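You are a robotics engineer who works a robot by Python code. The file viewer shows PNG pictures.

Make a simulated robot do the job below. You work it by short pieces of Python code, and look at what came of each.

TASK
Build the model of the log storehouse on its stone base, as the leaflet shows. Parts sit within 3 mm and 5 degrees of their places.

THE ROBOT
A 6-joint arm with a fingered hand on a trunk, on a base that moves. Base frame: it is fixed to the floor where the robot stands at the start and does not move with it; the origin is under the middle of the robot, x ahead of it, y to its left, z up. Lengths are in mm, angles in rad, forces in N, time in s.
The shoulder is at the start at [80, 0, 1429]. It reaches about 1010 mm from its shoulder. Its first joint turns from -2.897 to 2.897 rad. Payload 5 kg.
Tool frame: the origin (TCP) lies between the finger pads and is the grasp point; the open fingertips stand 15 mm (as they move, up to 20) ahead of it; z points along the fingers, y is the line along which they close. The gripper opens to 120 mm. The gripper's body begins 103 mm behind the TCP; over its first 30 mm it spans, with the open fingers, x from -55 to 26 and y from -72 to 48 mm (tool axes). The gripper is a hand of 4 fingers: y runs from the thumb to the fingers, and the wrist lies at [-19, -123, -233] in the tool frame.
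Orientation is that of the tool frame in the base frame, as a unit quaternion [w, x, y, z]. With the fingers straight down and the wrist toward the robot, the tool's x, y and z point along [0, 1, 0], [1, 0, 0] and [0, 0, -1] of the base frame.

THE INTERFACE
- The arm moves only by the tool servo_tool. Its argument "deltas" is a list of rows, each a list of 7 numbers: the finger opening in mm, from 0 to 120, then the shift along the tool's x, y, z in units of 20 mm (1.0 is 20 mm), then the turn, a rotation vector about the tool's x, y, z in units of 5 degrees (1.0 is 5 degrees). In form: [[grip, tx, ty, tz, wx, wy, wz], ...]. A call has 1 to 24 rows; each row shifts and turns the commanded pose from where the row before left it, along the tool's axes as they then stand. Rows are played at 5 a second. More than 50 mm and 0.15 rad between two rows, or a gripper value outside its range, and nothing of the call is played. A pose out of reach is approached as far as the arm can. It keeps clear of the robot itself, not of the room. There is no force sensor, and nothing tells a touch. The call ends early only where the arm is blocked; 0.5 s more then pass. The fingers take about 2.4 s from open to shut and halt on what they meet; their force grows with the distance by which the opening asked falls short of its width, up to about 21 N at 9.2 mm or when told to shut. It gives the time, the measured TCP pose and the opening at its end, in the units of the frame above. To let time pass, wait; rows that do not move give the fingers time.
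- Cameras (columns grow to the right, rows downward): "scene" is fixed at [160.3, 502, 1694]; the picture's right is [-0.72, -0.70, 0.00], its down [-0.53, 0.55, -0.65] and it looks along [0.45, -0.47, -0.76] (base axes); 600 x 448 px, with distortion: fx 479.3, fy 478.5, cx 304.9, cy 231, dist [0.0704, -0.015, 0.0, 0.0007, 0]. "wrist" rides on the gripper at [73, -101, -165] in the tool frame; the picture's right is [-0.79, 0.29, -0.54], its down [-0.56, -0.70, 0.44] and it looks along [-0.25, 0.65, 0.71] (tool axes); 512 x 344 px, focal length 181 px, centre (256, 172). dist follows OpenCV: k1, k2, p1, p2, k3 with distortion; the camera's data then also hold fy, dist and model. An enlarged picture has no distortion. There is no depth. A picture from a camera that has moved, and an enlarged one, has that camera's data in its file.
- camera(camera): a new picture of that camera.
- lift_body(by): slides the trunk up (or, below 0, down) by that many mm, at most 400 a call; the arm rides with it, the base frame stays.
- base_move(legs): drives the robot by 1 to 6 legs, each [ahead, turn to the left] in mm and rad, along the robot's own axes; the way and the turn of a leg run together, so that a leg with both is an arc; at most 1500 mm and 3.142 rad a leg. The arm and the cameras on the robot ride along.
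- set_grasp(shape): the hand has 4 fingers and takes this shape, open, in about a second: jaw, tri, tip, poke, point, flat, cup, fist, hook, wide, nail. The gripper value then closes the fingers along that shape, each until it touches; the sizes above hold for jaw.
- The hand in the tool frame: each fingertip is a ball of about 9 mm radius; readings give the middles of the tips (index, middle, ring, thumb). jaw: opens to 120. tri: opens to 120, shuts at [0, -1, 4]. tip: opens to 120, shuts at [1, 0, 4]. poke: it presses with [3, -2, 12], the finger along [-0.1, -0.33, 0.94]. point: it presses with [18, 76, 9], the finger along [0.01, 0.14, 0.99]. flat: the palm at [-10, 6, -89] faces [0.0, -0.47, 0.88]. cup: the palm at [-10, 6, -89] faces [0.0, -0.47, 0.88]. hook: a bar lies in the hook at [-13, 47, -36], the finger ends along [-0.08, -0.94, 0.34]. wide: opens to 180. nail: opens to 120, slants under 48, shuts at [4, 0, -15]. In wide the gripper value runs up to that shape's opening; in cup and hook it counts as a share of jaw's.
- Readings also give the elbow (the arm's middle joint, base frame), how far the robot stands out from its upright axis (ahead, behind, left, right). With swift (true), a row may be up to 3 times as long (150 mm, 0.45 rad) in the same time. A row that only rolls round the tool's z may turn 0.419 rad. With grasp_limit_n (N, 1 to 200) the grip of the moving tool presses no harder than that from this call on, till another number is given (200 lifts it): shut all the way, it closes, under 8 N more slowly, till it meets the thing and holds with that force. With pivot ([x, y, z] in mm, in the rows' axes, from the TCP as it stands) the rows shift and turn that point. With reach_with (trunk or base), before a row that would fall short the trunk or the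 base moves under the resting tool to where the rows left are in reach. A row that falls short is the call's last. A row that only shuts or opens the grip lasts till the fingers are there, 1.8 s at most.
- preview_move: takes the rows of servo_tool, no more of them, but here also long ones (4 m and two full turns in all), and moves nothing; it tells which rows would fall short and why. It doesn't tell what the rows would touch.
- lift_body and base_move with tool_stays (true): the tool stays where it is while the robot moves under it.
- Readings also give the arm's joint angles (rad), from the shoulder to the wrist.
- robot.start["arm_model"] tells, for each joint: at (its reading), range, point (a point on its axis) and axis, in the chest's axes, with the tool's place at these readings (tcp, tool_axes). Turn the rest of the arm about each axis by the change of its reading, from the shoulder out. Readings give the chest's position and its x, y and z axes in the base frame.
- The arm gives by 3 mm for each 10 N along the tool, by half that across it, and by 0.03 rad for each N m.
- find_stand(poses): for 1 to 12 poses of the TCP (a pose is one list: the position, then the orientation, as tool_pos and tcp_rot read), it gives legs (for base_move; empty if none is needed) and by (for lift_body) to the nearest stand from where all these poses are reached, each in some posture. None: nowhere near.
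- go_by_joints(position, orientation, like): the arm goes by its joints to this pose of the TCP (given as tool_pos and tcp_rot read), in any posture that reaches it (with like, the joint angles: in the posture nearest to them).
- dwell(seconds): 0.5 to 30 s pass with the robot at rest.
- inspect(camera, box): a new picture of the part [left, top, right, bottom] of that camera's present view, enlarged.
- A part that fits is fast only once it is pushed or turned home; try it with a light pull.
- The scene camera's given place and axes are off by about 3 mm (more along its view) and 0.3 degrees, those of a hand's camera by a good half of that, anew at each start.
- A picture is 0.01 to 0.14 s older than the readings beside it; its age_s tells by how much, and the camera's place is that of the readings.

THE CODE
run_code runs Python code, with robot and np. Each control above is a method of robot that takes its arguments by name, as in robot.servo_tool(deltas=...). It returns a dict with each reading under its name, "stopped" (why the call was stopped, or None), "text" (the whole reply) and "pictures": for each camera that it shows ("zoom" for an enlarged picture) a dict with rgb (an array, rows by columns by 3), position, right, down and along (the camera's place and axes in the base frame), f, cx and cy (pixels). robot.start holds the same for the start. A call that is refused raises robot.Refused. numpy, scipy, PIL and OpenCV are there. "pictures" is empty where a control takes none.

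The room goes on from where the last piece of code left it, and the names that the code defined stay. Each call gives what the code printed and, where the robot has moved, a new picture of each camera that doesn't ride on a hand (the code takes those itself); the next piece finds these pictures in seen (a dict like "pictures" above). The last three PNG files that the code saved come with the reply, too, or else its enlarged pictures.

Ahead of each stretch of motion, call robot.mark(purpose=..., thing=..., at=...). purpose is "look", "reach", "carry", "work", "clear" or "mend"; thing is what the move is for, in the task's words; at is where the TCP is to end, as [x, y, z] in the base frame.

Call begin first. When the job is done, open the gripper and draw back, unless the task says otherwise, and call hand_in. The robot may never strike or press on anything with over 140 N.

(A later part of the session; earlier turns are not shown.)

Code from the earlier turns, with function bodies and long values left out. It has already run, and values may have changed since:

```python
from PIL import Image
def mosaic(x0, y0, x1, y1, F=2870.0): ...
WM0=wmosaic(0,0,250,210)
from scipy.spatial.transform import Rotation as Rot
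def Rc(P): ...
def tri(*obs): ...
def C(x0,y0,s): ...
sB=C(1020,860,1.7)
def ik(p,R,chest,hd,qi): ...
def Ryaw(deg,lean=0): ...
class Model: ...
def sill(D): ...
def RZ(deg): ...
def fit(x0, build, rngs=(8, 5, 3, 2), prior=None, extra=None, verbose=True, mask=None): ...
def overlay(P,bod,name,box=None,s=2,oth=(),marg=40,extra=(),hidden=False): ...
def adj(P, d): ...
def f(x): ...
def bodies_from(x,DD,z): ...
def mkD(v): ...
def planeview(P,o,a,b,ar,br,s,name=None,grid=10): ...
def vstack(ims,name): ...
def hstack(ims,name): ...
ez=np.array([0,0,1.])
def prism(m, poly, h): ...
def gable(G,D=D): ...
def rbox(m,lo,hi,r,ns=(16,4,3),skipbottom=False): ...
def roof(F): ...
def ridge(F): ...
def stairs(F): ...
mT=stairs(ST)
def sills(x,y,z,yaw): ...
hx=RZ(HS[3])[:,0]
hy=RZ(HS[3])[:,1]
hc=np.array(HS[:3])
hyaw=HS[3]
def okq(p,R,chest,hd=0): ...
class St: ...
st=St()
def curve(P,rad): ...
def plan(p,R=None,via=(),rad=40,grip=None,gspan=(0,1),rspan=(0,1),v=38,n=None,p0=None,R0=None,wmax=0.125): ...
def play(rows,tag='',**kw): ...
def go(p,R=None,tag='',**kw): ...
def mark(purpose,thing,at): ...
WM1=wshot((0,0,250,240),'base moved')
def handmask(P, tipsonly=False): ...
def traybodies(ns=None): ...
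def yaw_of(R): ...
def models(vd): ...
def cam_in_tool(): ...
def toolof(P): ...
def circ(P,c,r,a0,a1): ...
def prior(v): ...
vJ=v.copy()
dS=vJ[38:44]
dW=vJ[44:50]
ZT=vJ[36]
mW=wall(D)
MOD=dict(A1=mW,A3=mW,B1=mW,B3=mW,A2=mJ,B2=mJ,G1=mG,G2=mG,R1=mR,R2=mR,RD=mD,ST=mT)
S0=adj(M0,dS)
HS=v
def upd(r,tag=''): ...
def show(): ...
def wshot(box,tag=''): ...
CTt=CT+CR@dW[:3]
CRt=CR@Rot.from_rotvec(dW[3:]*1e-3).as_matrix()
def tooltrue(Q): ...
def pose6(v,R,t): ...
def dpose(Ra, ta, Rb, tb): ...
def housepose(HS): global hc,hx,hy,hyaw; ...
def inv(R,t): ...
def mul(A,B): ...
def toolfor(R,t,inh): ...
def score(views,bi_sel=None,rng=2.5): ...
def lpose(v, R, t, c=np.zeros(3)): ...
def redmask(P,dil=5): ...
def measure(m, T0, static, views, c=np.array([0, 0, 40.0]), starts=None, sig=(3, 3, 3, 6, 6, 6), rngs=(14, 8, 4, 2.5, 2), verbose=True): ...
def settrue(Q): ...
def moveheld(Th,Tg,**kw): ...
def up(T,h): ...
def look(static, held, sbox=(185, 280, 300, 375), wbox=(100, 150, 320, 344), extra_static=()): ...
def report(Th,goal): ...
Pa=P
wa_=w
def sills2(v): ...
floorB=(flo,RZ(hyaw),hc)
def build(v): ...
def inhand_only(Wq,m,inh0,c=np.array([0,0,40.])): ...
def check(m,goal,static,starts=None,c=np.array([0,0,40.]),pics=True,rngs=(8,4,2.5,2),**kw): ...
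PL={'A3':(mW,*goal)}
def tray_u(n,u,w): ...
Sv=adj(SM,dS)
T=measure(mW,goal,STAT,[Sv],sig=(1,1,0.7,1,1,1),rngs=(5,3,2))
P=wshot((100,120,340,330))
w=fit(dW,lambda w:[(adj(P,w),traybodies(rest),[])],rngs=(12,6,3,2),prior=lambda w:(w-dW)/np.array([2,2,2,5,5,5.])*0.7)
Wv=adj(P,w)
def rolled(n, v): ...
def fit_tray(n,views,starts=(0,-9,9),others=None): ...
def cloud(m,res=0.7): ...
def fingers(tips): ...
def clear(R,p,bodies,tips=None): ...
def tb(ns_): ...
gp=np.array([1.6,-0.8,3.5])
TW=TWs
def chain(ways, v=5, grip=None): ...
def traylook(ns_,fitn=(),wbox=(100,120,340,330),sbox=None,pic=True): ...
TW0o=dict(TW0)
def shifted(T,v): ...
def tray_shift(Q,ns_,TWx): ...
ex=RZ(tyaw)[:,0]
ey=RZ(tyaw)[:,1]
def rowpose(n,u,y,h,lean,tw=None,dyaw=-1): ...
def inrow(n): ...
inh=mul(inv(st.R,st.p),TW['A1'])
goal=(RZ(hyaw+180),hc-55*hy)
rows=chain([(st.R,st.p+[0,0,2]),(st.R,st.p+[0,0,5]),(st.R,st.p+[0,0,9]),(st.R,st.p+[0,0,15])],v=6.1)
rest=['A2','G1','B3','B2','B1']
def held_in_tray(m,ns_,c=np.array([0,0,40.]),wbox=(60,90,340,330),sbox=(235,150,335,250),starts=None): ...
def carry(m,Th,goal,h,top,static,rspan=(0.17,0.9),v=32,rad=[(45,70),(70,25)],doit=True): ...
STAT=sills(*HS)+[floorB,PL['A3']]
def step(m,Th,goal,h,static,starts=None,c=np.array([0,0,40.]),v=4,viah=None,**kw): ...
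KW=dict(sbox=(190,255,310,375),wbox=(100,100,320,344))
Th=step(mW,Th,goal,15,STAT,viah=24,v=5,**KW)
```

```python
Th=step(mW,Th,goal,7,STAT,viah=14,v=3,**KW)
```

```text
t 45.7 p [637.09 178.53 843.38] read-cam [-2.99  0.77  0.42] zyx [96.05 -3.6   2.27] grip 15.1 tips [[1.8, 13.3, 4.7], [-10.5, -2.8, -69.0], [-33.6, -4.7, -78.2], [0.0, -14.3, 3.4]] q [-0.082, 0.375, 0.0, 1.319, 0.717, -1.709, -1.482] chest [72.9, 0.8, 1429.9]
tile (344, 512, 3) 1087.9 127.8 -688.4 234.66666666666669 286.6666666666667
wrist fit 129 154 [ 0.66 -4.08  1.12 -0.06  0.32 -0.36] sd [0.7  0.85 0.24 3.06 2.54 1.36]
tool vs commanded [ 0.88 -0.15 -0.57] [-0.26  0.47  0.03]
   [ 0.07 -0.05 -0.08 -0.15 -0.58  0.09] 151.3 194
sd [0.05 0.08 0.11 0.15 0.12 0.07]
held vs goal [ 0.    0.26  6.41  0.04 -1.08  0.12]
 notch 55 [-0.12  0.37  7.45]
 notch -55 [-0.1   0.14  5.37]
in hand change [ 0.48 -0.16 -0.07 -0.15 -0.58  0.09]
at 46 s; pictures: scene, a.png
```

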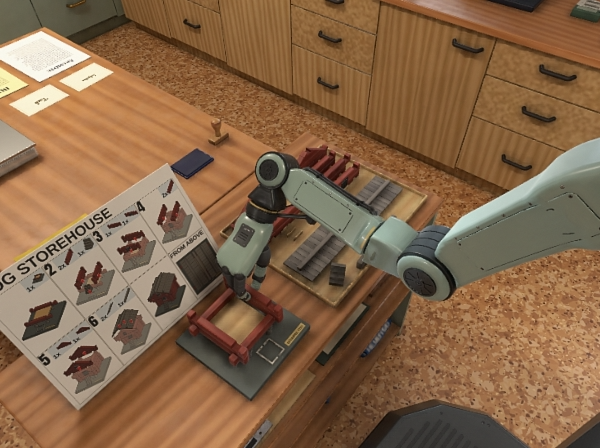

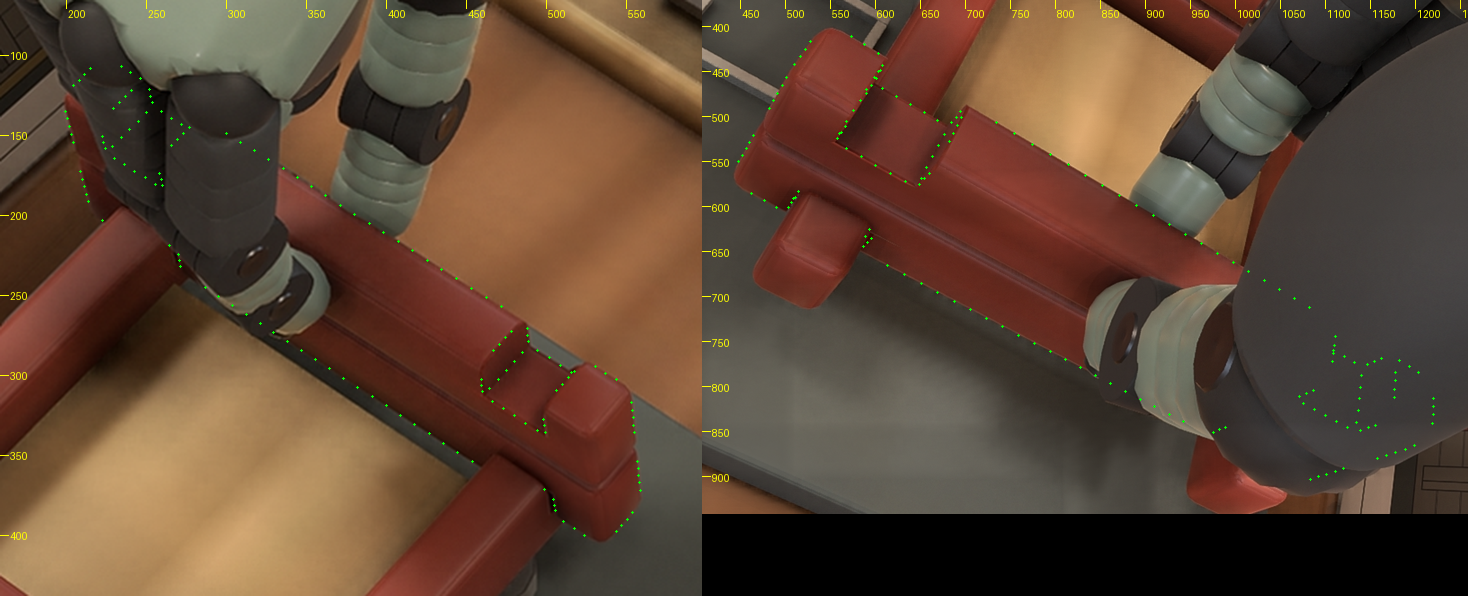

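```python
inh=mul(inv(st.R,st.p),Th); st.inh=inh
play(chain([(st.R,st.p+[0,0,-6.0])],v=3))
Th=check(mW,goal,STAT,**KW)
pa_=C(0,0,0.9); Pa2=adj(Pa,wa_)
Fc=[]
for a,b in [((1043,918),(331,399)),((877,798),(524,482)),((1003,651),(407,677)),((1167,767),(176,596))]:
    X,e=tri((S0,sB(*a)),(Pa2,pa_(*b))); Fc.append(X); print(RZ(hyaw).T@(X-hc),e)
for a,b in [((825,1255),(503,134))]:
    X,e=tri((S0,sB(*a)),(Pa2,pa_(*b))); print('base corner',RZ(hyaw).T@(X-hc),e)
print('plaque',[RZ(hyaw).T@(tri((S0,sB(*a)),(Pa2,pa_(*b)))[0]-hc) for a,b in [((1206,734),(119,661)),((1162,704),(188,683))]])
zf=np.mean(Fc,0)[2]
hstack([planeview(Q,np.r_[hc[:2],zf],-hy,hx,(-30,30),(-125,-60),10,grid=5) for Q in (S0,Pa2)],'b.png')
```

```text
t 46.6 p [638.32 180.33 840.61] read-cam [-3.42 -2.23 -0.91] zyx [95.97 -3.73  2.2 ] grip 15.1 tips [[1.8, 13.3, 4.7], [-10.5, -2.8, -69.0], [-33.6, -4.7, -78.2], [0.0, -14.3, 3.4]] q [-0.082, 0.375, 0.0, 1.307, 0.716, -1.7, -1.489] chest [72.6, 0.8, 1429.9]
tile (344, 512, 3) 1087.9 127.8 -688.4 234.66666666666669 286.6666666666667
wrist fit 134 153 [-2.47 -0.75  1.59  4.3   1.14  0.12] sd [0.66 0.91 0.38 3.44 2.34 1.54]
tool vs commanded [ 0.5  -0.23 -0.03] [0.36 0.02 0.  ]
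   [-0.05  0.36  0.69  0.16 -0.17 -0.25] 146.5 190
sd [0.05 0.07 0.12 0.15 0.13 0.07]
held vs goal [-0.43  0.76  1.06 -0.16 -1.22 -0.12]
 notch 55 [-0.57  0.66  2.23]
 notch -55 [-0.55  0.89 -0.11]
in hand change [ 0.06  0.47  0.69  0.16 -0.17 -0.25]
[-110.86   20.6   -22.71] 0.20277429390643806
[-67.16  20.33 -22.49] 0.12169040154360093
[-67.04 -20.78 -22.31] 0.035768045326929225
[-110.62  -20.62  -23.24] 0.008409254347905794
base corner [-119.06   98.36  -26.19] 0.41518204120628255
plaque [array([-111.72,  -32.11,  -25.57]), array([-100.06,  -32.09,  -25.68])]
at 47 s; pictures: scene, a.png, b.png
```

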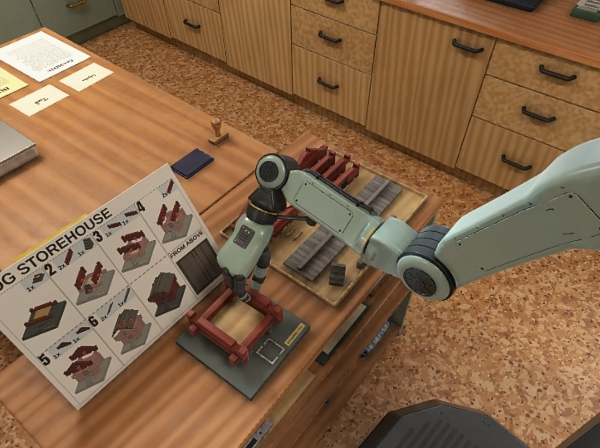

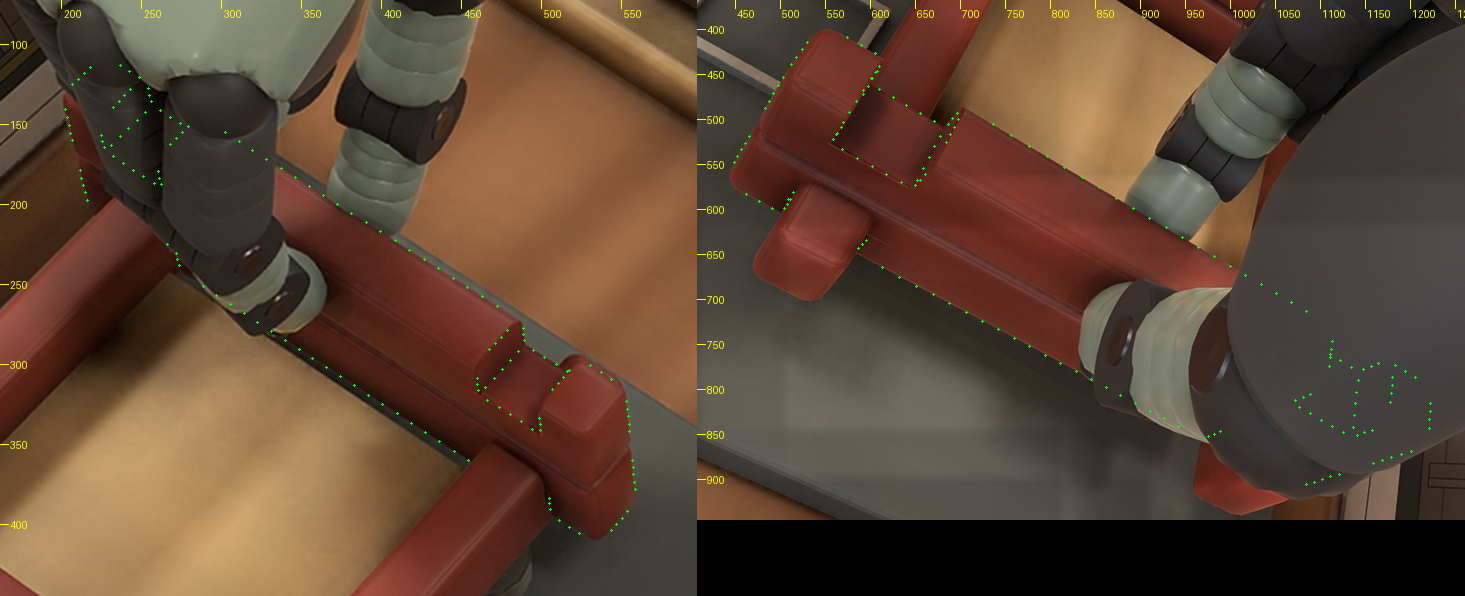

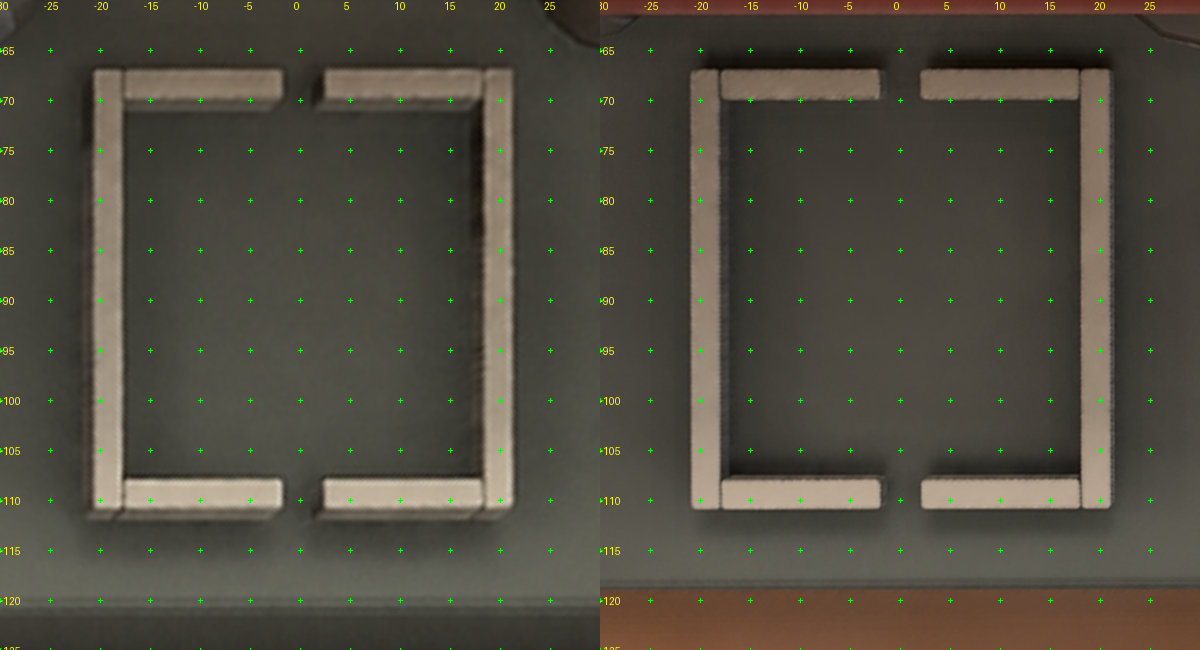

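```python
PL['A1']=(mW,*goal)
st.cmd=(Rot.from_matrix([st.R,st.Rr,toolof(st.W)[1]]).mean().as_matrix(),st.p.copy()); st.bias=[]
def play(rows,tag='',**kw):
    rows=np.array(rows,float)
    for i in range(0,len(rows),24):
        r=upd(robot.servo_tool(deltas=rows[i:i+24].tolist(),**kw),tag); st.grip=float(rows[min(i+23,len(rows)-1),0])
        R,p=st.cmd
        for row in rows[i:i+24]:
            p=p+R@row[1:4]*20; R=R@Rot.from_rotvec(row[4:]*np.radians(5)).as_matrix()
        st.cmd=(R,p)
        if r['stopped']: break
    show(); print('cam-chain',st.p-st.cmd[1],np.degrees(Rot.from_matrix(st.R@st.cmd[0].T).as_rotvec())); return r
def settrue(Q):
    st.p,st.R=tooltrue(Q); st.bias.append((st.r['time_s'],st.cmd[1].copy(),st.cmd[0].copy(),st.p-st.cmd[1],Rot.from_matrix(st.R@st.cmd[0].T).as_rotvec()))
    print('visual-chain',st.bias[-1][3],np.degrees(st.bias[-1][4]))
st.bias.append((st.r['time_s'],st.cmd[1].copy(),st.cmd[0].copy(),np.zeros(3),np.zeros(3)))
def biasat(R,p):
    w=np.array([np.exp(-(np.linalg.norm(p-b[1])/80)**2-(Rot.from_matrix(R@b[2].T).magnitude()/0.6)**2)*np.exp((b[0]-st.r['time_s'])/60)+1e-6 for b in st.bias]); w/=w.sum()
    return w@np.array([b[3] for b in st.bias]),w@np.array([b[4] for b in st.bias])
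def longplan(p,R,top,rad=[(35,60),(70,35)],via=None,endup=20,**kw):
    # a long move, planned on the chain of commanded poses
    b,br=biasat(R,p); pc=p-b; Rcmd=Rot.from_rotvec(-br).as_matrix()@R
    if via is None: via=[np.r_[st.cmd[1][:2],top],np.r_[pc[:2],max(top,pc[2]+endup)]]
    rows=plan(pc,Rcmd,via=via,rad=rad,p0=st.cmd[1],R0=st.cmd[0],**kw)
    txt=robot.preview_move(deltas=rows[:24].tolist())['text']; print(len(rows),txt.split('\n')[0],'bias',b)
    if 'every row is in reach' not in txt: print(txt); raise RuntimeError('out of reach')
    st.next=(R,p); return rows
def RT(yaw,lean=0,tilt=0): return Ryaw(yaw,lean)@Rot.from_euler('y',tilt,degrees=True).as_matrix()
frame=Model()
for lo,hi in [((-22,18,0),(22,21,2.9)),((-22,-21,0),(22,-18,2.9))]+[((a,b,0),(a+3,b+16,2.9)) for a in (-22,19) for b in (-18,2)]:
    frame.box(lo,hi)
for e_ in (22,19):
    for s in (1,-1):
        for b in (-18,2): frame.add([s*e_,b,2.9],[s*e_,b+16,2.9],5)
for e_ in (21,18):
    for s in (1,-1): frame.add([-19,s*e_,2.9],[19,s*e_,2.9],12)
frame.done()
goalS=(RZ(hyaw),hc-88.85*hx-0.2*hy+[0,0,-25.6]); frameB=(frame,*goalS)
Rs,ts=TW['ST']; syaw=yaw_of(Rs)
Rg=RT(syaw+90-1,-3,-20); print('tool z in the steps frame',Rs.T@Rg[:,2])
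pg=ts+Rs@np.array([5.5,0,21.])-Rg@gp
inh=mul(inv(Rg,pg),TW['ST'])
def fingers(tips):
    i=np.array(tips[0],float);t=np.array(tips[3],float); out=[]
    chs=[('index',[i,i+[0.5,11.3,-16.6],i+[2,20.3,-44.2],np.array([8,37,-91.])],[8.85,9.3,10.3,11]),('thumb',[t,t+[3,-11,-23],t+[7,-23,-64]],[10,11,14]),
         ('curled',[np.array(a,float) for a in [(-11,-4,-58),(-12,-2,-38),(-13,30,-40),(-14,40,-97)]],[9,10,11,11]),('curled',[np.array(a,float) for a in [(-33,-8,-66),(-34,-4,-46),(-35,27,-44),(-36,38,-95)]],[9,10,11,11])]
    for nm,ch_,rs in chs:
        for k in range(len(ch_)-1):
            for s in np.linspace(0,1,12): out.append((nm,ch_[k]*(1-s)+ch_[k+1]*s,rs[k]*(1-s)+rs[k+1]*s))
    return out
def clear(R,p,bodies,tips=None,lim=6):
    F=fingers(tips or st.r['fingertips']); X=np.array([f[1] for f in F])@R.T+p; r=np.array([f[2] for f in F]); nm=np.array([f[0] for f in F]); o={}
    for n,(m,Rb,tb_) in bodies.items():
        d=cloud(m).query((X-tb_)@Rb)[0]-r
        for f in ('index','thumb','curled'):
            if d[nm==f].min()<lim: o[f[0]+'-'+n]=round(float(d[nm==f].min()),1)
    return o
t44=[[1.5,31,5],0,0,[0,-32,3]]
HB=dict(PL); HB['s0'],HB['s1']=sills(*HS)
print(clear(*toolfor(*goalS,inh),HB,t44,25),clear(Rg,pg,tb(['R1','RD','ST']),[[1.5,34,5],0,0,[0,-35,3]],25))
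q,e=ik(*toolfor(*goalS,inh)[::-1],np.array([72.6,0.7,1430]),0,st.r['joint angles']); print(q,e)
q,e=ik(pg,Rg,np.array([72.6,0.7,1430]),0,st.r['joint angles']); print(q,e)
```

```text
tool z in the steps frame [ 0.34  0.04 -0.94]
{'i-A3': 4.0, 'c-A3': 9.8, 't-A1': 5.9, 'i-s0': 11.5, 't-s0': 11.0, 'c-s0': 18.2} {'i-R1': 3.7, 'i-ST': 9.3, 't-ST': 7.3, 'c-ST': 13.8}
[-0.24 -0.07  0.    1.73  0.68 -1.29 -1.63] 3.7868206100975853e-13
[ 0.16 -0.27  0.    1.88  0.3  -0.89 -0.95] 2.1016059447906267e-13
at 47 s; pictures: none, as the robot has not moved
```

```python
Rg=RT(syaw+90-1,-3,-25); pg=ts+Rs@np.array([5.5,0,21.])-Rg@gp
mark('clear','second side wall (step 2)',st.p+[0,0,40])
play(chain([(st.R,st.p+[0,0,-0.7])],grip=14)+[[26,0,0,0,0,0,0]],'open')
mark('reach','steps',pg)
rows=longplan(pg+[0,0,28],Rg,885,rad=[(28,50),(60,40)],rspan=(0.12,0.9),grip=46,gspan=(0.1,0.5),v=34)
play(rows,'to steps'); st.pred=st.next
P=wshot((60,90,340,330)); P['k']=1.4
def b(w): return [(adj(P,w),traybodies(['ST','R1','RD']),[])]
w=fit(dW,b,rngs=(16,8,4,2),prior=lambda w:(w-dW)/np.array([2,2,2,5,5,5.])*0.7); print(w-dW,score(b(w)))
Wv=adj(P,w); settrue(Wv); print(st.p-st.pred[1])
overlay(Wv,traybodies(['ST','R1','RD']),'a.png',box=[0,0,1680,1440],s=0.75)
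Sv=adj(mosaic(180,265,310,375),dS); Sv['mask']=~redmask(Sv)
T=measure(mW,goal,STAT,[Sv],sig=(1,1,0.5,1,1,1),rngs=(5,3,2)); report(T,goal); PL['A1']=(mW,*T)
overlay(Sv,[(mW,*T),PL['A3']],'b.png',oth=STAT,s=1.6)
```

```text
t 48.1 p [639.3  178.68 839.37] read-cam [-4.4  -0.28  0.23] zyx [96.12 -3.66  2.22] grip 25.3 tips [[1.0, 22.0, 4.6], [-10.5, -4.3, -61.2], [-32.9, -7.3, -68.0], [-0.4, -23.3, 4.0]] q [-0.082, 0.377, 0.0, 1.302, 0.716, -1.696, -1.491] chest [72.7, 0.8, 1429.9]
cam-chain [ 3.44 -3.15  1.02] [-0.17  0.02  0.07]
18 would fall short: row 15, 16, 17, 18 (row 15: the arm would meet the robot's body; short by 11.0 mm and 0.052 rad; the last pose is in reach with the trunk moved by -100.0 mm; with reach_with the robot looks for a place from which the rows are in reach) bias [0. 0. 0.]
would fall short: row 15, 16, 17, 18 (row 15: the arm would meet the robot's body; short by 11.0 mm and 0.052 rad; the last pose is in reach with the trunk moved by -100.0 mm; with reach_with the robot looks for a place from which the rows are in reach)
fingertips at the last pose, as now bent (base frame): [[582.0, -12.0, 808.0], [547.0, -13.0, 871.0], [553.0, -30.0, 887.0], [544.0, -37.0, 807.0]]
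Traceback (most recent call last):
  File "code54", line 5, in <module>
    rows=longplan(pg+[0,0,28],Rg,885,rad=[(28,50),(60,40)],rspan=(0.12,0.9),grip=46,gspan=(0.1,0.5),v=34)
  File "code53", line 26, in longplan
    if 'every row is in reach' not in txt: print(txt); raise RuntimeError('out of reach')
                                                       ^^^^^^^^^^^^^^^^^^^^^^^^^^^^^^^^^^
RuntimeError: out of reach
at 48 s; pictures: scene
```

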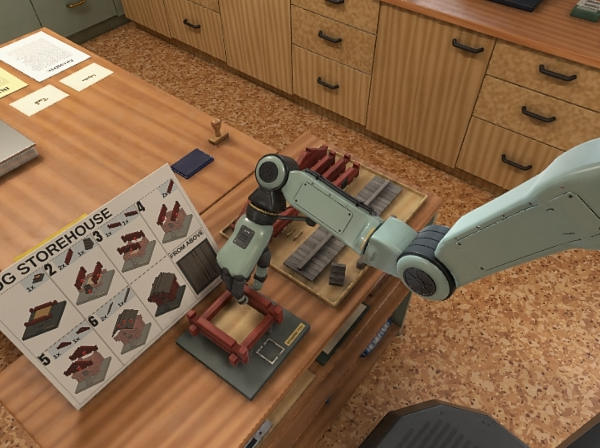

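```python
ch0=np.array([72.6,0.7,1430])
for i in (12,13,14,15):
    p_,R_=plan.poses[i]; print(i+1,ik(p_,R_,ch0,0,st.r['joint angles'])[0])
for tilt in (-25,-20,-15):
    Rg=RT(syaw+90-1,-3,tilt); pg=ts+Rs@np.array([5.5,0,21.])-Rg@gp; inh=mul(inv(Rg,pg),TW['ST'])
    print(tilt,clear(*toolfor(*goalS,inh),HB,t44,12))
    for dz in (0,-60,-100,-140):
        c_=ch0+[0,0,dz]
        print('  ',dz,[ik(p_,R_,c_,0,st.r['joint angles'])[0][[1,3,5]] for p_,R_ in [(pg,Rg),(pg+[0,0,40],Rg),toolfor(*goalS,inh)[::-1],toolfor(*up(goalS,40),inh)[::-1]]])
```

```text
13 [ 0.17 -0.23  0.    2.12  0.33 -1.21 -1.03]
14 [ 0.15 -0.28  0.    2.09  0.26 -1.08 -0.96]
15 [ 0.11 -0.31  0.    2.06  0.17 -0.96 -0.86]
16 [ 0.11 -0.31  0.    2.02  0.18 -0.92 -0.87]
-25 {'i-A3': 5.0, 'c-A3': 11.9, 't-A1': 6.7, 'i-s0': 11.4, 't-s0': 11.1}
   0 [array([-0.3 ,  1.89, -0.8 ]), array([-0.31,  2.01, -0.91]), array([-0.12,  1.76, -1.2 ]), array([-0.12,  1.88, -1.29])]
   -60 [array([-0.31,  2.06, -0.97]), array([-0.29,  2.17, -1.09]), array([-0.11,  1.93, -1.34]), array([-0.09,  2.03, -1.43])]
   -100 [array([-0.29,  2.17, -1.09]), array([-0.26,  2.27, -1.21]), array([-0.09,  2.03, -1.43]), array([-0.06,  2.12, -1.53])]
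   -140 [array([-0.26,  2.27, -1.21]), array([-0.22,  2.36, -1.35]), array([-0.06,  2.12, -1.53]), array([-0.02,  2.2 , -1.63])]
-20 {'i-A3': 4.0, 'c-A3': 9.8, 't-A1': 5.9, 'i-s0': 11.5, 't-s0': 11.0}
   0 [array([-0.27,  1.88, -0.89]), array([-0.28,  2.  , -1.  ]), array([-0.07,  1.73, -1.29]), array([-0.07,  1.85, -1.38])]
   -60 [array([-0.27,  2.06, -1.06]), array([-0.26,  2.16, -1.18]), array([-0.06,  1.9 , -1.43]), array([-0.04,  2.  , -1.52])]
   -100 [array([-0.26,  2.16, -1.18]), array([-0.23,  2.26, -1.3 ]), array([-0.04,  2.  , -1.52]), array([-0.01,  2.09, -1.62])]
   -140 [array([-0.23,  2.26, -1.3 ]), array([-0.18,  2.35, -1.43]), array([-0.01,  2.09, -1.62]), array([ 0.04,  2.16, -1.72])]
-15 {'i-A3': 3.0, 'c-A3': 8.3, 't-A1': 4.6, 'i-s0': 11.5, 't-s0': 11.0}
   0 [array([-0.24,  1.87, -0.98]), array([-0.24,  1.99, -1.09]), array([-0.02,  1.69, -1.37]), array([-0.02,  1.81, -1.46])]
   -60 [array([-0.24,  2.04, -1.15]), array([-0.22,  2.14, -1.26]), array([-0.01,  1.86, -1.51]), array([ 0.01,  1.95, -1.6 ])]
   -100 [array([-0.22,  2.14, -1.26]), array([-0.19,  2.24, -1.38]), array([ 0.01,  1.95, -1.6 ]), array([ 0.04,  2.04, -1.69])]
   -140 [array([-0.19,  2.24, -1.38]), array([-0.14,  2.32, -1.51]), array([ 0.04,  2.04, -1.69]), array([ 0.09,  2.12, -1.79])]
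at 48 s; pictures: none, as the robot has not moved
```

```python
Rg=RT(syaw+90-1,-3,-16); pg=ts+Rs@np.array([4.3,0,19.])-Rg@gp; inh=mul(inv(Rg,pg),TW['ST']); print(clear(*toolfor(*goalS,inh),HB,t44,12))
rows=longplan(pg+[0,0,30],Rg,885,rad=[(28,50),(60,40)],rspan=(0.12,0.9),grip=46,gspan=(0.1,0.5),v=34)
play(rows,'to steps'); st.pred=st.next
P=wshot((60,90,340,330)); P['k']=1.4
def b(w): return [(adj(P,w),traybodies(['ST','R1','RD']),[])]
w=fit(dW,b,rngs=(16,8,4,2),prior=lambda w:(w-dW)/np.array([2,2,2,5,5,5.])*0.7); print(w-dW,score(b(w)))
Wv=adj(P,w); settrue(Wv); print(st.p-st.pred[1])
overlay(Wv,traybodies(['ST','R1','RD']),'a.png',box=[0,0,1680,1440],s=0.75)
Sv=adj(mosaic(180,265,310,375),dS); Sv['mask']=~redmask(Sv)
T=measure(mW,goal,STAT,[Sv],sig=(1,1,0.5,1,1,1),rngs=(5,3,2)); report(T,goal); PL['A1']=(mW,*T)
overlay(Sv,[(mW,*T),PL['A3']],'b.png',oth=STAT,s=1.6)
```

```text
{'i-A3': 4.2, 'c-A3': 9.0, 't-A1': 5.9}
17 every row is in reach bias [0. 0. 0.]
t 51.9 p [563.17 -24.01 811.92] read-cam [-0.77  1.21 -0.62] zyx [ 32.74  -2.69 -16.24] grip 43.3 tips [[0.5, 31.5, 5.0], [-11.1, -4.1, -56.5], [-33.0, -7.4, -65.5], [0.1, -32.9, 4.7]] q [0.208, -0.251, 0.0, 1.963, 0.34, -1.047, -0.934] chest [72.5, 0.7, 1429.9]
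cam-chain [ 0.31 -4.04  1.06] [-0.37  0.12 -0.33]
tile (344, 512, 3) 1087.9 7.8 -604.4 254.66666666666669 272.6666666666667
n 162 rms 0.48 per view [(0, 0, 84), (0, 1, 38), (0, 2, 34)]
[ 0.48 -2.03 -0.31 -0.19 -1.89 -0.71] (np.float64(110.23972924733064), np.int64(164))
visual-chain [ 0.55 -2.25  1.95] [-0.39  0.23 -0.28]
[ 0.55 -2.25  1.95]
   [-0.66  0.67 -0.25  0.3   0.08 -0.07] 129.7 144
sd [0.37 0.35 0.78 0.17 0.17 0.08]
held vs goal [-0.72  0.87 -0.25  0.3   0.08 -0.07]
 notch 55 [-0.71  0.77 -0.32]
 notch -55 [-0.71  0.91 -0.18]
at 52 s; pictures: scene, a.png, b.png
```

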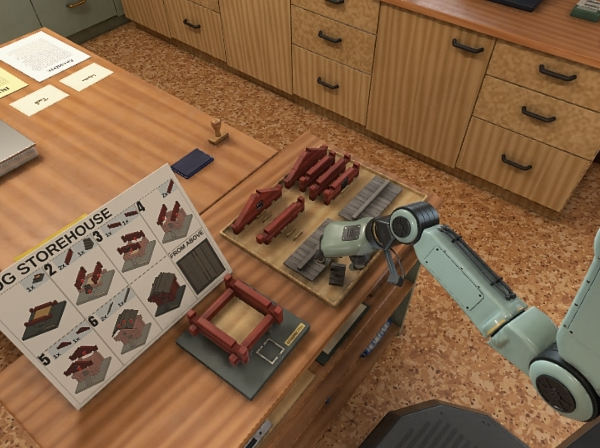

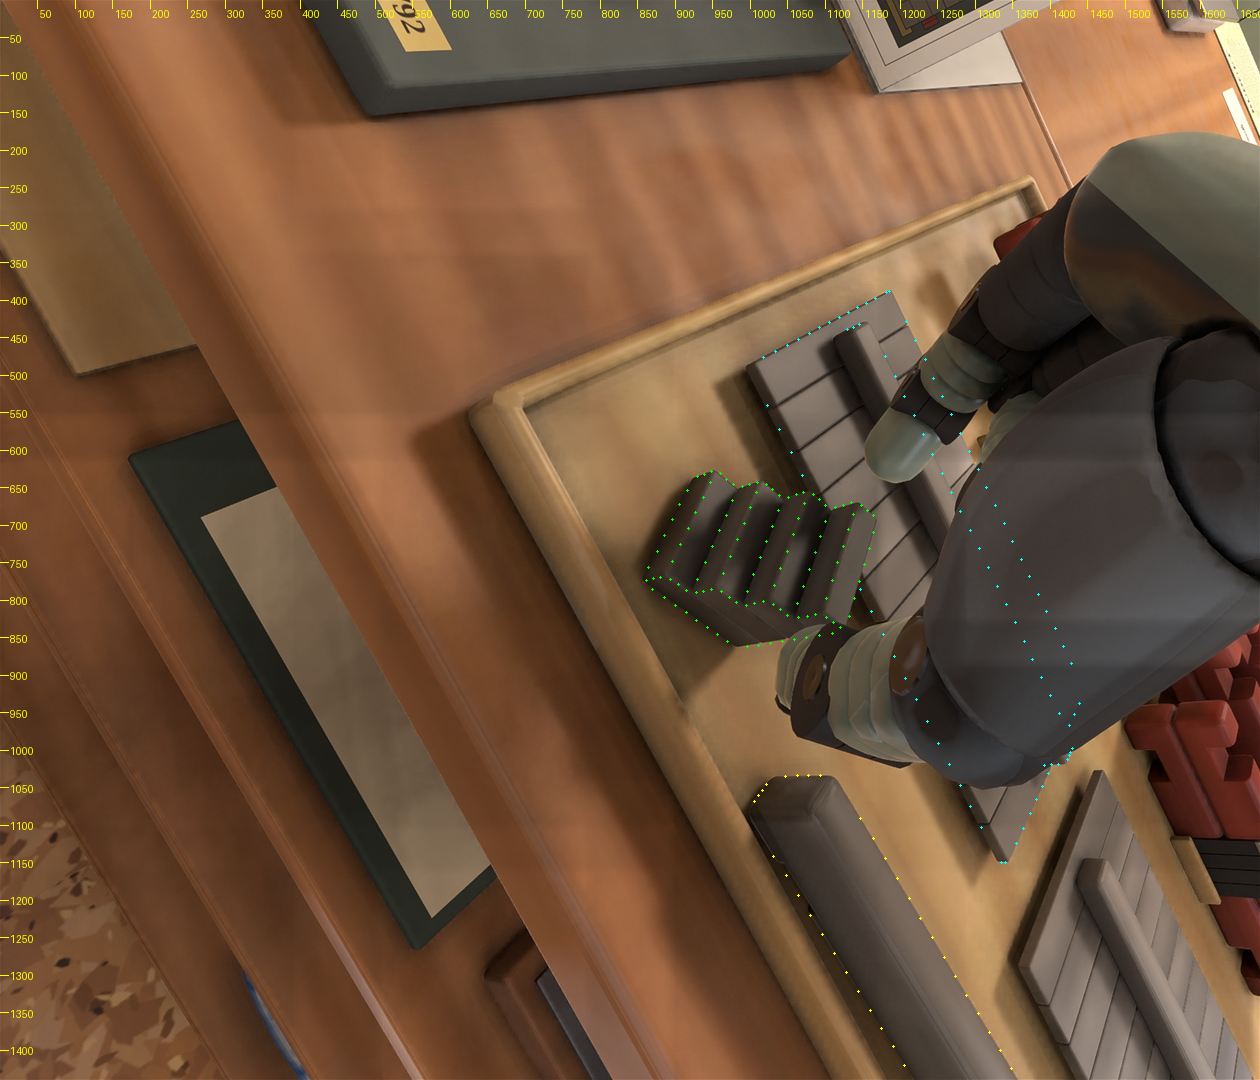

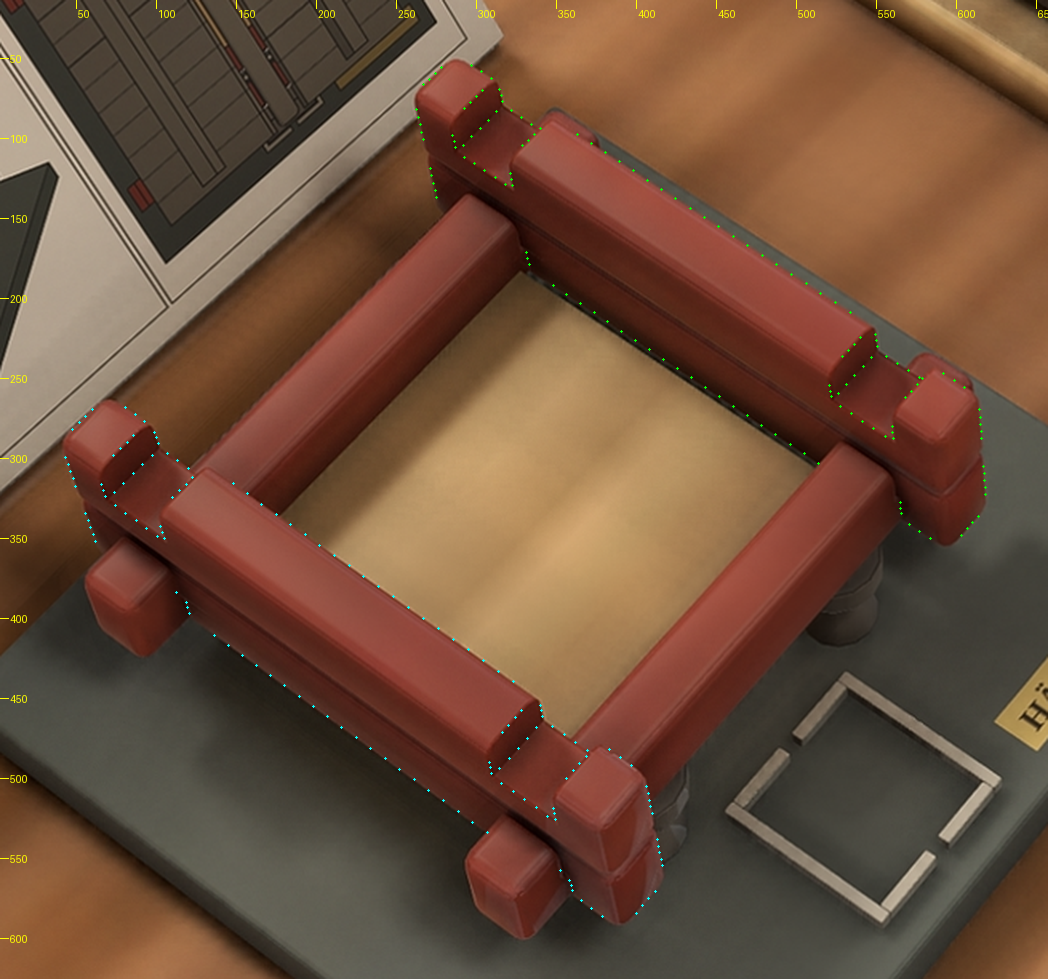

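```python
gpS=np.array([0.3,-0.7,4.6])
Rg=RT(syaw+90,-1,-16); pg=ts+Rs@np.array([4.3,0,19.])-Rg@gpS
rows=plan(pg,Rg,via=[pg+[0,0,14]],rad=10,v=9); play(list(rows)+[[22,0,0,0,0,0,0],[22,0,0,0,0,0,0]],'pinch steps',grasp_limit_n=10); st.pred=(Rg,pg)
st.inh=mul(inv(Rg,pg),TW['ST'])
P=wshot((60,90,340,330)); P['k']=1.4
def b(w): return [(adj(P,w),traybodies(['R1','RD','R2','B3']),traybodies(['ST']))]
w=fit(w,b,rngs=(12,8,4,2),prior=lambda w:(w-dW)/np.array([2,2,2,5,5,5.])*0.7); print(w-dW,score(b(w)))
Wv=adj(P,w); settrue(Wv); print(st.p-st.pred[1])
Sv=adj(mosaic(300,235,380,305),dS)
Th=measure(mT,TW['ST'],[],[Sv,Wv],c=np.array([4,0,19.]),starts=[[0,0,0,0,0,a] for a in (0,-3,3)],rngs=(8,4,2.5,2)); print(dpose(*Th,*TW['ST']))
overlay(Wv,[(mT,*Th)],'a.png',s=2,marg=120)
```

```text
t 54.7 p [562.   -18.52 780.22] read-cam [-0.3   0.22 -0.62] zyx [ 33.95  -1.37 -15.91] grip 27.5 tips [[1.1, 22.9, 4.6], [-11.0, -4.8, -66.3], [-33.4, -7.9, -73.2], [0.5, -25.5, 2.8]] q [0.194, -0.239, 0.0, 1.871, 0.344, -0.993, -0.967] chest [72.6, 0.7, 1429.9]
cam-chain [ 0.44 -2.32  0.62] [-0.1  -0.03 -0.39]
tile (344, 512, 3) 1087.9 7.8 -604.4 254.66666666666669 272.6666666666667
n 139 rms 0.46 per view [(0, 0, 40), (0, 1, 28), (0, 2, 31), (0, 3, 34)]
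[ 1.99 -1.5  -0.62 -1.15 -4.37 -0.79] (np.float64(107.26833927198736), np.int64(136))
visual-chain [ 0.81 -1.54  2.25] [-0.13  0.23 -0.34]
[0.36 0.91 0.32]
   [-0.55  0.11  0.57 -0.08  2.72  0.74] 106.9 160
   [-0.53  0.12  0.55 -0.08  2.77  0.74] 107.6 160
   [-0.44  0.13  0.43  0.16  2.55  0.86] 106.4 161
sd [0.23 0.08 0.38 0.4  0.81 0.34]
[-1.45  0.03  0.77 -0.08  2.77  0.74]
at 55 s; pictures: scene, a.png
```

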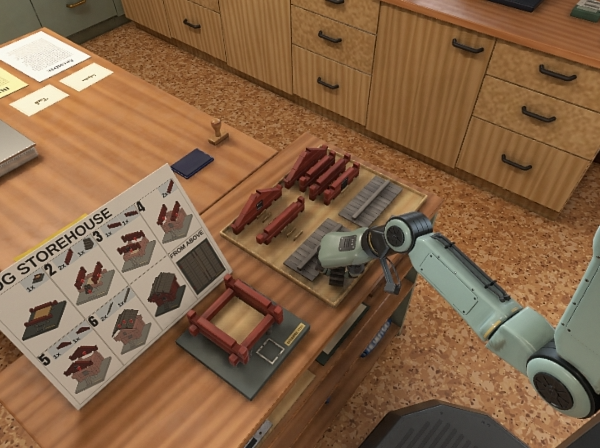

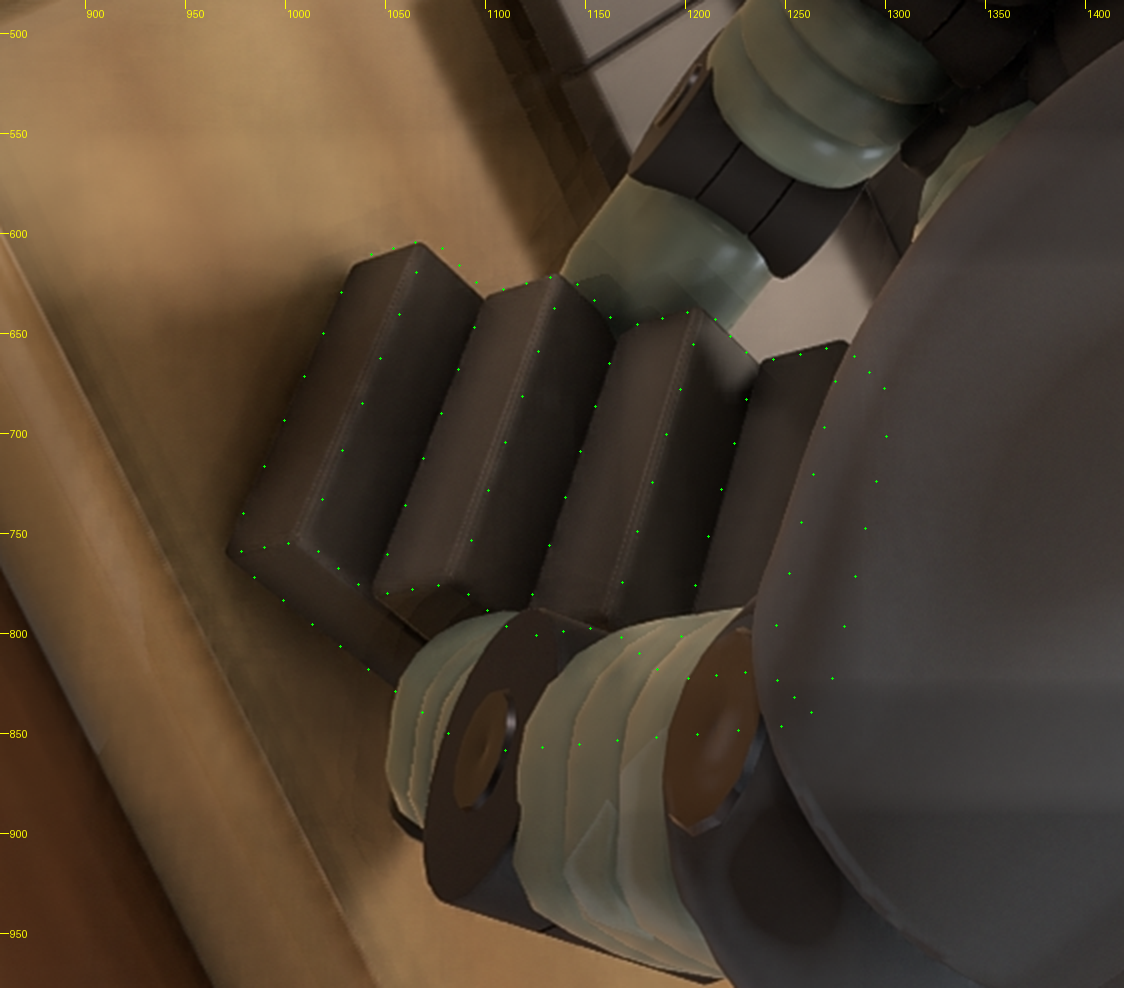

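```python
def stairs(F):
    m=Model();w,d,h=F['w'],F['d'],F['h']; r=F.get('r',0.6)
    for k in range(4):
        u0=-2*d+k*d; m.box([u0,-w,k*h],[2*d,w,(k+1)*h])
        m.add([u0+0.3*r,-w+1,(k+1)*h-0.3*r],[u0+0.3*r,w-1,(k+1)*h-0.3*r],6); m.add([u0,-w+1,k*h],[u0,w-1,k*h],6)
        for sv in (1,-1):
            m.add([u0+0.3*r,sv*(w-0.3*r),k*h+1],[u0+0.3*r,sv*(w-0.3*r),(k+1)*h-1],3); m.add([u0+1,sv*(w-0.3*r),(k+1)*h-0.3*r],[u0+d-1,sv*(w-0.3*r),(k+1)*h-0.3*r],3)
    m.add([2*d-0.3*r,-w+1,4*h-0.3*r],[2*d-0.3*r,w-1,4*h-0.3*r],6); m.add([2*d,-w,0],[2*d,w,0],6)
    for sv in (1,-1): m.add([2*d-0.3*r,sv*(w-0.3*r),0],[2*d-0.3*r,sv*(w-0.3*r),4*h],8); m.add([-2*d,sv*w,0],[2*d,sv*w,0],8)
    return m.done()
T_=TW0o['ST']; Ti=(RZ(vJ[35]),np.r_[vJ[33:35],ZT])
def b(v):
    m=stairs(dict(w=v[0],d=v[1],h=v[2]))
    A=[(m,*lpose(np.array([v[3],v[4],v[5],0,0,v[6]]),*Ti))]
    B=[(m,*lpose(np.array([v[7],v[8],v[9],0,0,v[10]]),*T_))]
    return [(S0,A,[]),(adj(WM0,dW+vJ[72:78]),A,[]),(adj(WM1,dW+vJ[78:84]),A,[]),(Wv,B,[]),(Sv,B,[])]
v=fit(np.r_[17,9,10.3,np.zeros(8)],b,rngs=(5,3,2)); print(v,fit.sd)
mT=stairs(dict(w=v[0],d=v[1],h=v[2])); MOD['ST']=mT; Th=b(v)[3][1][0][1:]
overlay(Wv,[(mT,*Th)],'t1.png',s=1.6,marg=40); overlay(S0,b(v)[0][1],'t2.png',s=3.5,marg=20); hstack([Image.open('t1.png').copy(),Image.open('t2.png').copy()],'a.png')
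import os; os.remove('t1.png'); os.remove('t2.png')
```

```text
n 428 rms 0.44 per view [(0, 0, 112), (1, 0, 88), (2, 0, 89), (3, 0, 36), (4, 0, 103)]
[17.03  8.94 10.35 -0.1   0.07 -0.01 -0.16 -0.94  0.06  1.42  0.59] [0.04 0.02 0.04 0.04 0.06 0.14 0.14 0.19 0.07 0.27 0.27]
at 55 s; pictures: a.png
```

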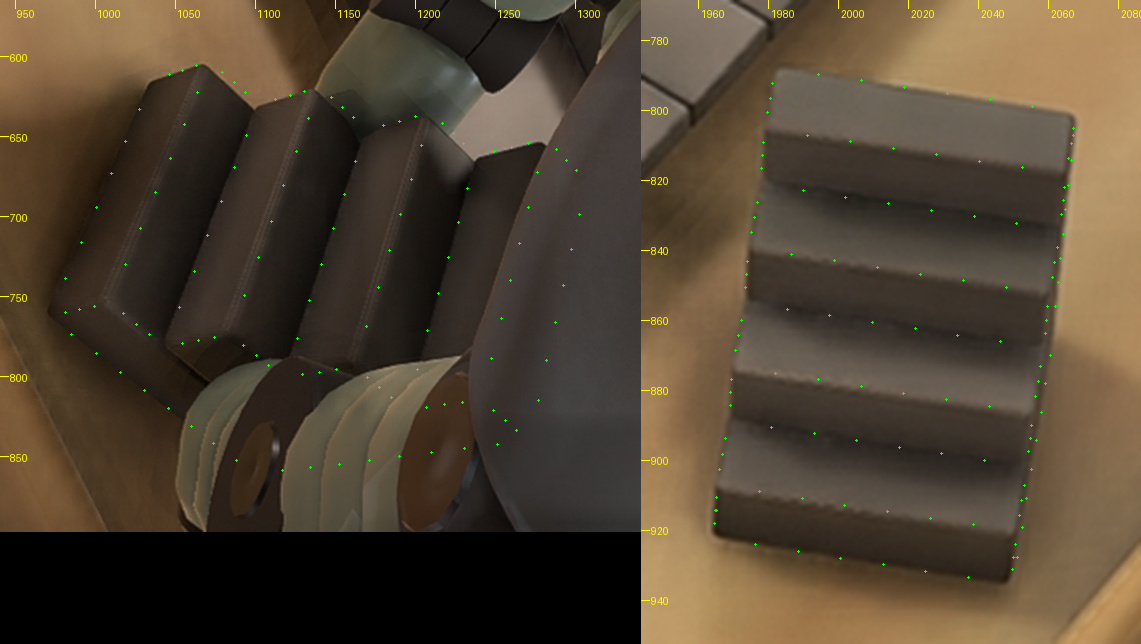

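```python
Th=lpose(np.array([-0.4,0.05,0,0,0,0.6]),*T_)
inh=mul(inv(st.R,st.p),Th)
HB=dict(PL); HB['s0'],HB['s1']=sills(*HS)
def pathclear(poses,bodies,m=None,inh=None,tips=None):
    worst={}
    for p_,R_ in poses:
        o=clear(R_,p_,bodies,tips,lim=25)
        if m is not None:
            Rm,tm=mul((R_,p_),inh); X=m.P@Rm.T+tm
            for n,(mb,Rb,tb_) in bodies.items():
                d=cloud(mb).query((X-tb_)@Rb,distance_upper_bound=25)[0].min()
                if d<25: o['part-'+n]=round(float(d),1)
        for k,d in o.items(): worst[k]=min(worst.get(k,99),d)
    return worst
Rh,ph=toolfor(*up(goalS,9),inh)
mark('carry','steps',ph-[0,0,9])
rows=longplan(ph,Rh,0,via=[st.cmd[1]+[0,0,42],ph-28*hx-25*hy+[0,0,22],ph+[0,0,14]],rad=[(25,50),(60,14),(14,12)],rspan=(0.1,0.8),v=26)
print(pathclear(plan.poses,{**HB,**tb(['R1'])},mT,inh))
```

```text
18 every row is in reach bias [ 0. -0.  0.]
{'i-R1': 13.0, 'part-R1': 17.4, 'i-A1': 14.6, 'c-A1': 23.5, 'part-A1': 16.3, 't-A1': 12.8, 'part-s0': 8.1, 'i-A3': 9.9, 'c-A3': 8.5, 'i-s0': 13.3, 't-s0': 12.6, 'c-s0': 23.6}
at 55 s; pictures: scene
```

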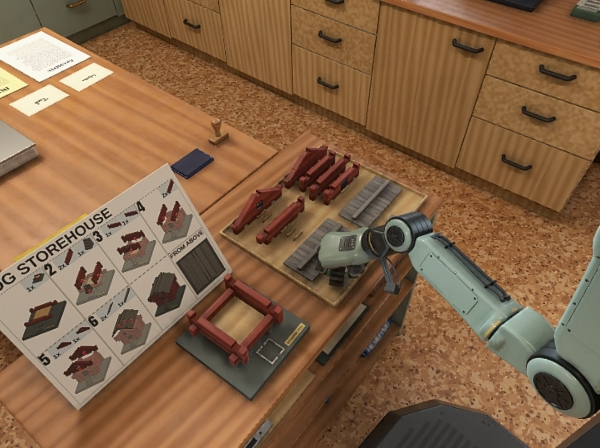

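```python
play(rows,'carry steps'); st.pred=st.next; st.inh=inh
STAT=sills(*HS)+[floorB,PL['A3'],PL['A1']]
def look(static,held,sbox=(185,280,300,375),wbox=(100,150,320,344),red=True):
    SM=mosaic(*sbox); Sv=adj(SM,dS)
    P=wshot(wbox); P['k']=1.4
    if red: Sv['mask']=~redmask(Sv); P['mask']=P['mask']|~redmask(P)
    best=None; starts=[dW,dW+[0,-2.2,0.8,0,0,0]]
    Rn,pn=st.pred; Rq=Rn@CRt; pq=pn+Rn@CTt
    starts.append(np.r_[Rc(P).T@(pq-P['position']),1e3*Rot.from_matrix(Rc(P).T@Rq).as_rotvec()])
    for w0 in starts:
        b=lambda w:[(adj(P,w),static,held)]
        w=fit(w0,b,rngs=(12,6,3,2),prior=lambda w:(w-dW)/np.array([2,2,2,3,3,3.]),verbose=False); s_,n=score(b(w))
        if best is None or s_>best[0]: best=(s_,n,w,fit.sd)
    print('wrist fit',round(best[0]),best[1],best[2]-dW,'sd',best[3])
    Wv=adj(P,best[2]); settrue(Wv)
    print('tool vs commanded',st.p-st.pred[1],np.degrees(Rot.from_matrix(st.R@st.pred[0].T).as_rotvec()))
    return Sv,Wv
def reportS(Th):
    print('vs goal',dpose(*Th,*goalS)); print('corners',[ (goalS[0].T@(Th[1]+Th[0]@np.array([a,b,0.])-goalS[1])-[a,b,0]).round(1).tolist() for a in (-18,18) for b in (-17,17)])
cS=np.array([4,0,19.]); KS=dict(sbox=(215,300,310,385),wbox=(120,100,320,300),red=False)
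Sv,Wv=look(STAT+[frameB],[(mT,*mul(st.pred,st.inh))],**KS)
Th=measure(mT,mul((st.R,st.p),st.inh),STAT+[frameB],[Sv,Wv],c=cS,starts=[[0,0,0,0,a,b_] for a in (0,-3,3) for b_ in (-2,2)],rngs=(8,4,2.5,2)); reportS(Th)
overlay(Sv,[(mT,*Th),frameB],'a.png',oth=STAT,s=3,marg=80); overlay(Wv,[(mT,*Th),frameB]+STAT,'b.png',box=[0,0,1200,1200],s=1)
```

```text
t 58.7 p [538.9  221.   803.26] read-cam [-3.7  -0.7  -0.76] zyx [ 97.01  -0.81 -15.98] grip 27.5 tips [[1.1, 22.9, 4.6], [-10.5, -4.0, -68.8], [-33.2, -5.0, -78.5], [0.7, -25.1, 3.6]] q [-0.243, -0.038, 0.0, 1.751, 0.634, -1.386, -1.553] chest [72.5, 0.7, 1429.9]
cam-chain [ 2.34 -3.17  0.45] [-0.31 -0.23 -0.17]
tile (344, 512, 3) 1087.9 127.8 -424.3 234.66666666666669 242.66666666666666
wrist fit 94 117 [ 0.11 -1.97  1.07 -0.49 -1.51  0.44] sd [0.46 0.42 0.2  1.99 2.06 1.33]
visual-chain [ 1.2  -1.36  0.19] [-0.38 -0.17 -0.18]
tool vs commanded [ 1.2  -1.36  0.19] [-0.38 -0.17 -0.18]
   [-0.48 -0.29  0.4  -0.34  3.96 -1.33] 55.2 158
   [-0.95 -0.8   1.14  3.42  2.68 -0.29] 58.3 159
   [-0.7  -0.29  0.69 -0.23  2.99 -1.24] 55.7 159
   [-0.98 -0.81  1.16  3.4   2.55 -0.36] 58.7 159
   [-0.26 -0.25  0.04 -1.01  4.85 -1.59] 57.4 159
   [-0.5  -0.27  0.45 -0.28  3.86 -1.23] 55.4 158
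sd [0.16 0.12 0.25 0.57 0.71 0.44]
vs goal [-0.77 -1.32 10.57  3.01  2.42 -0.54]
corners [[-0.9, -1.1, 10.4], [-0.6, -1.2, 12.2], [-1.0, -1.4, 8.9], [-0.6, -1.5, 10.7]]
at 59 s; pictures: scene, a.png, b.png
```

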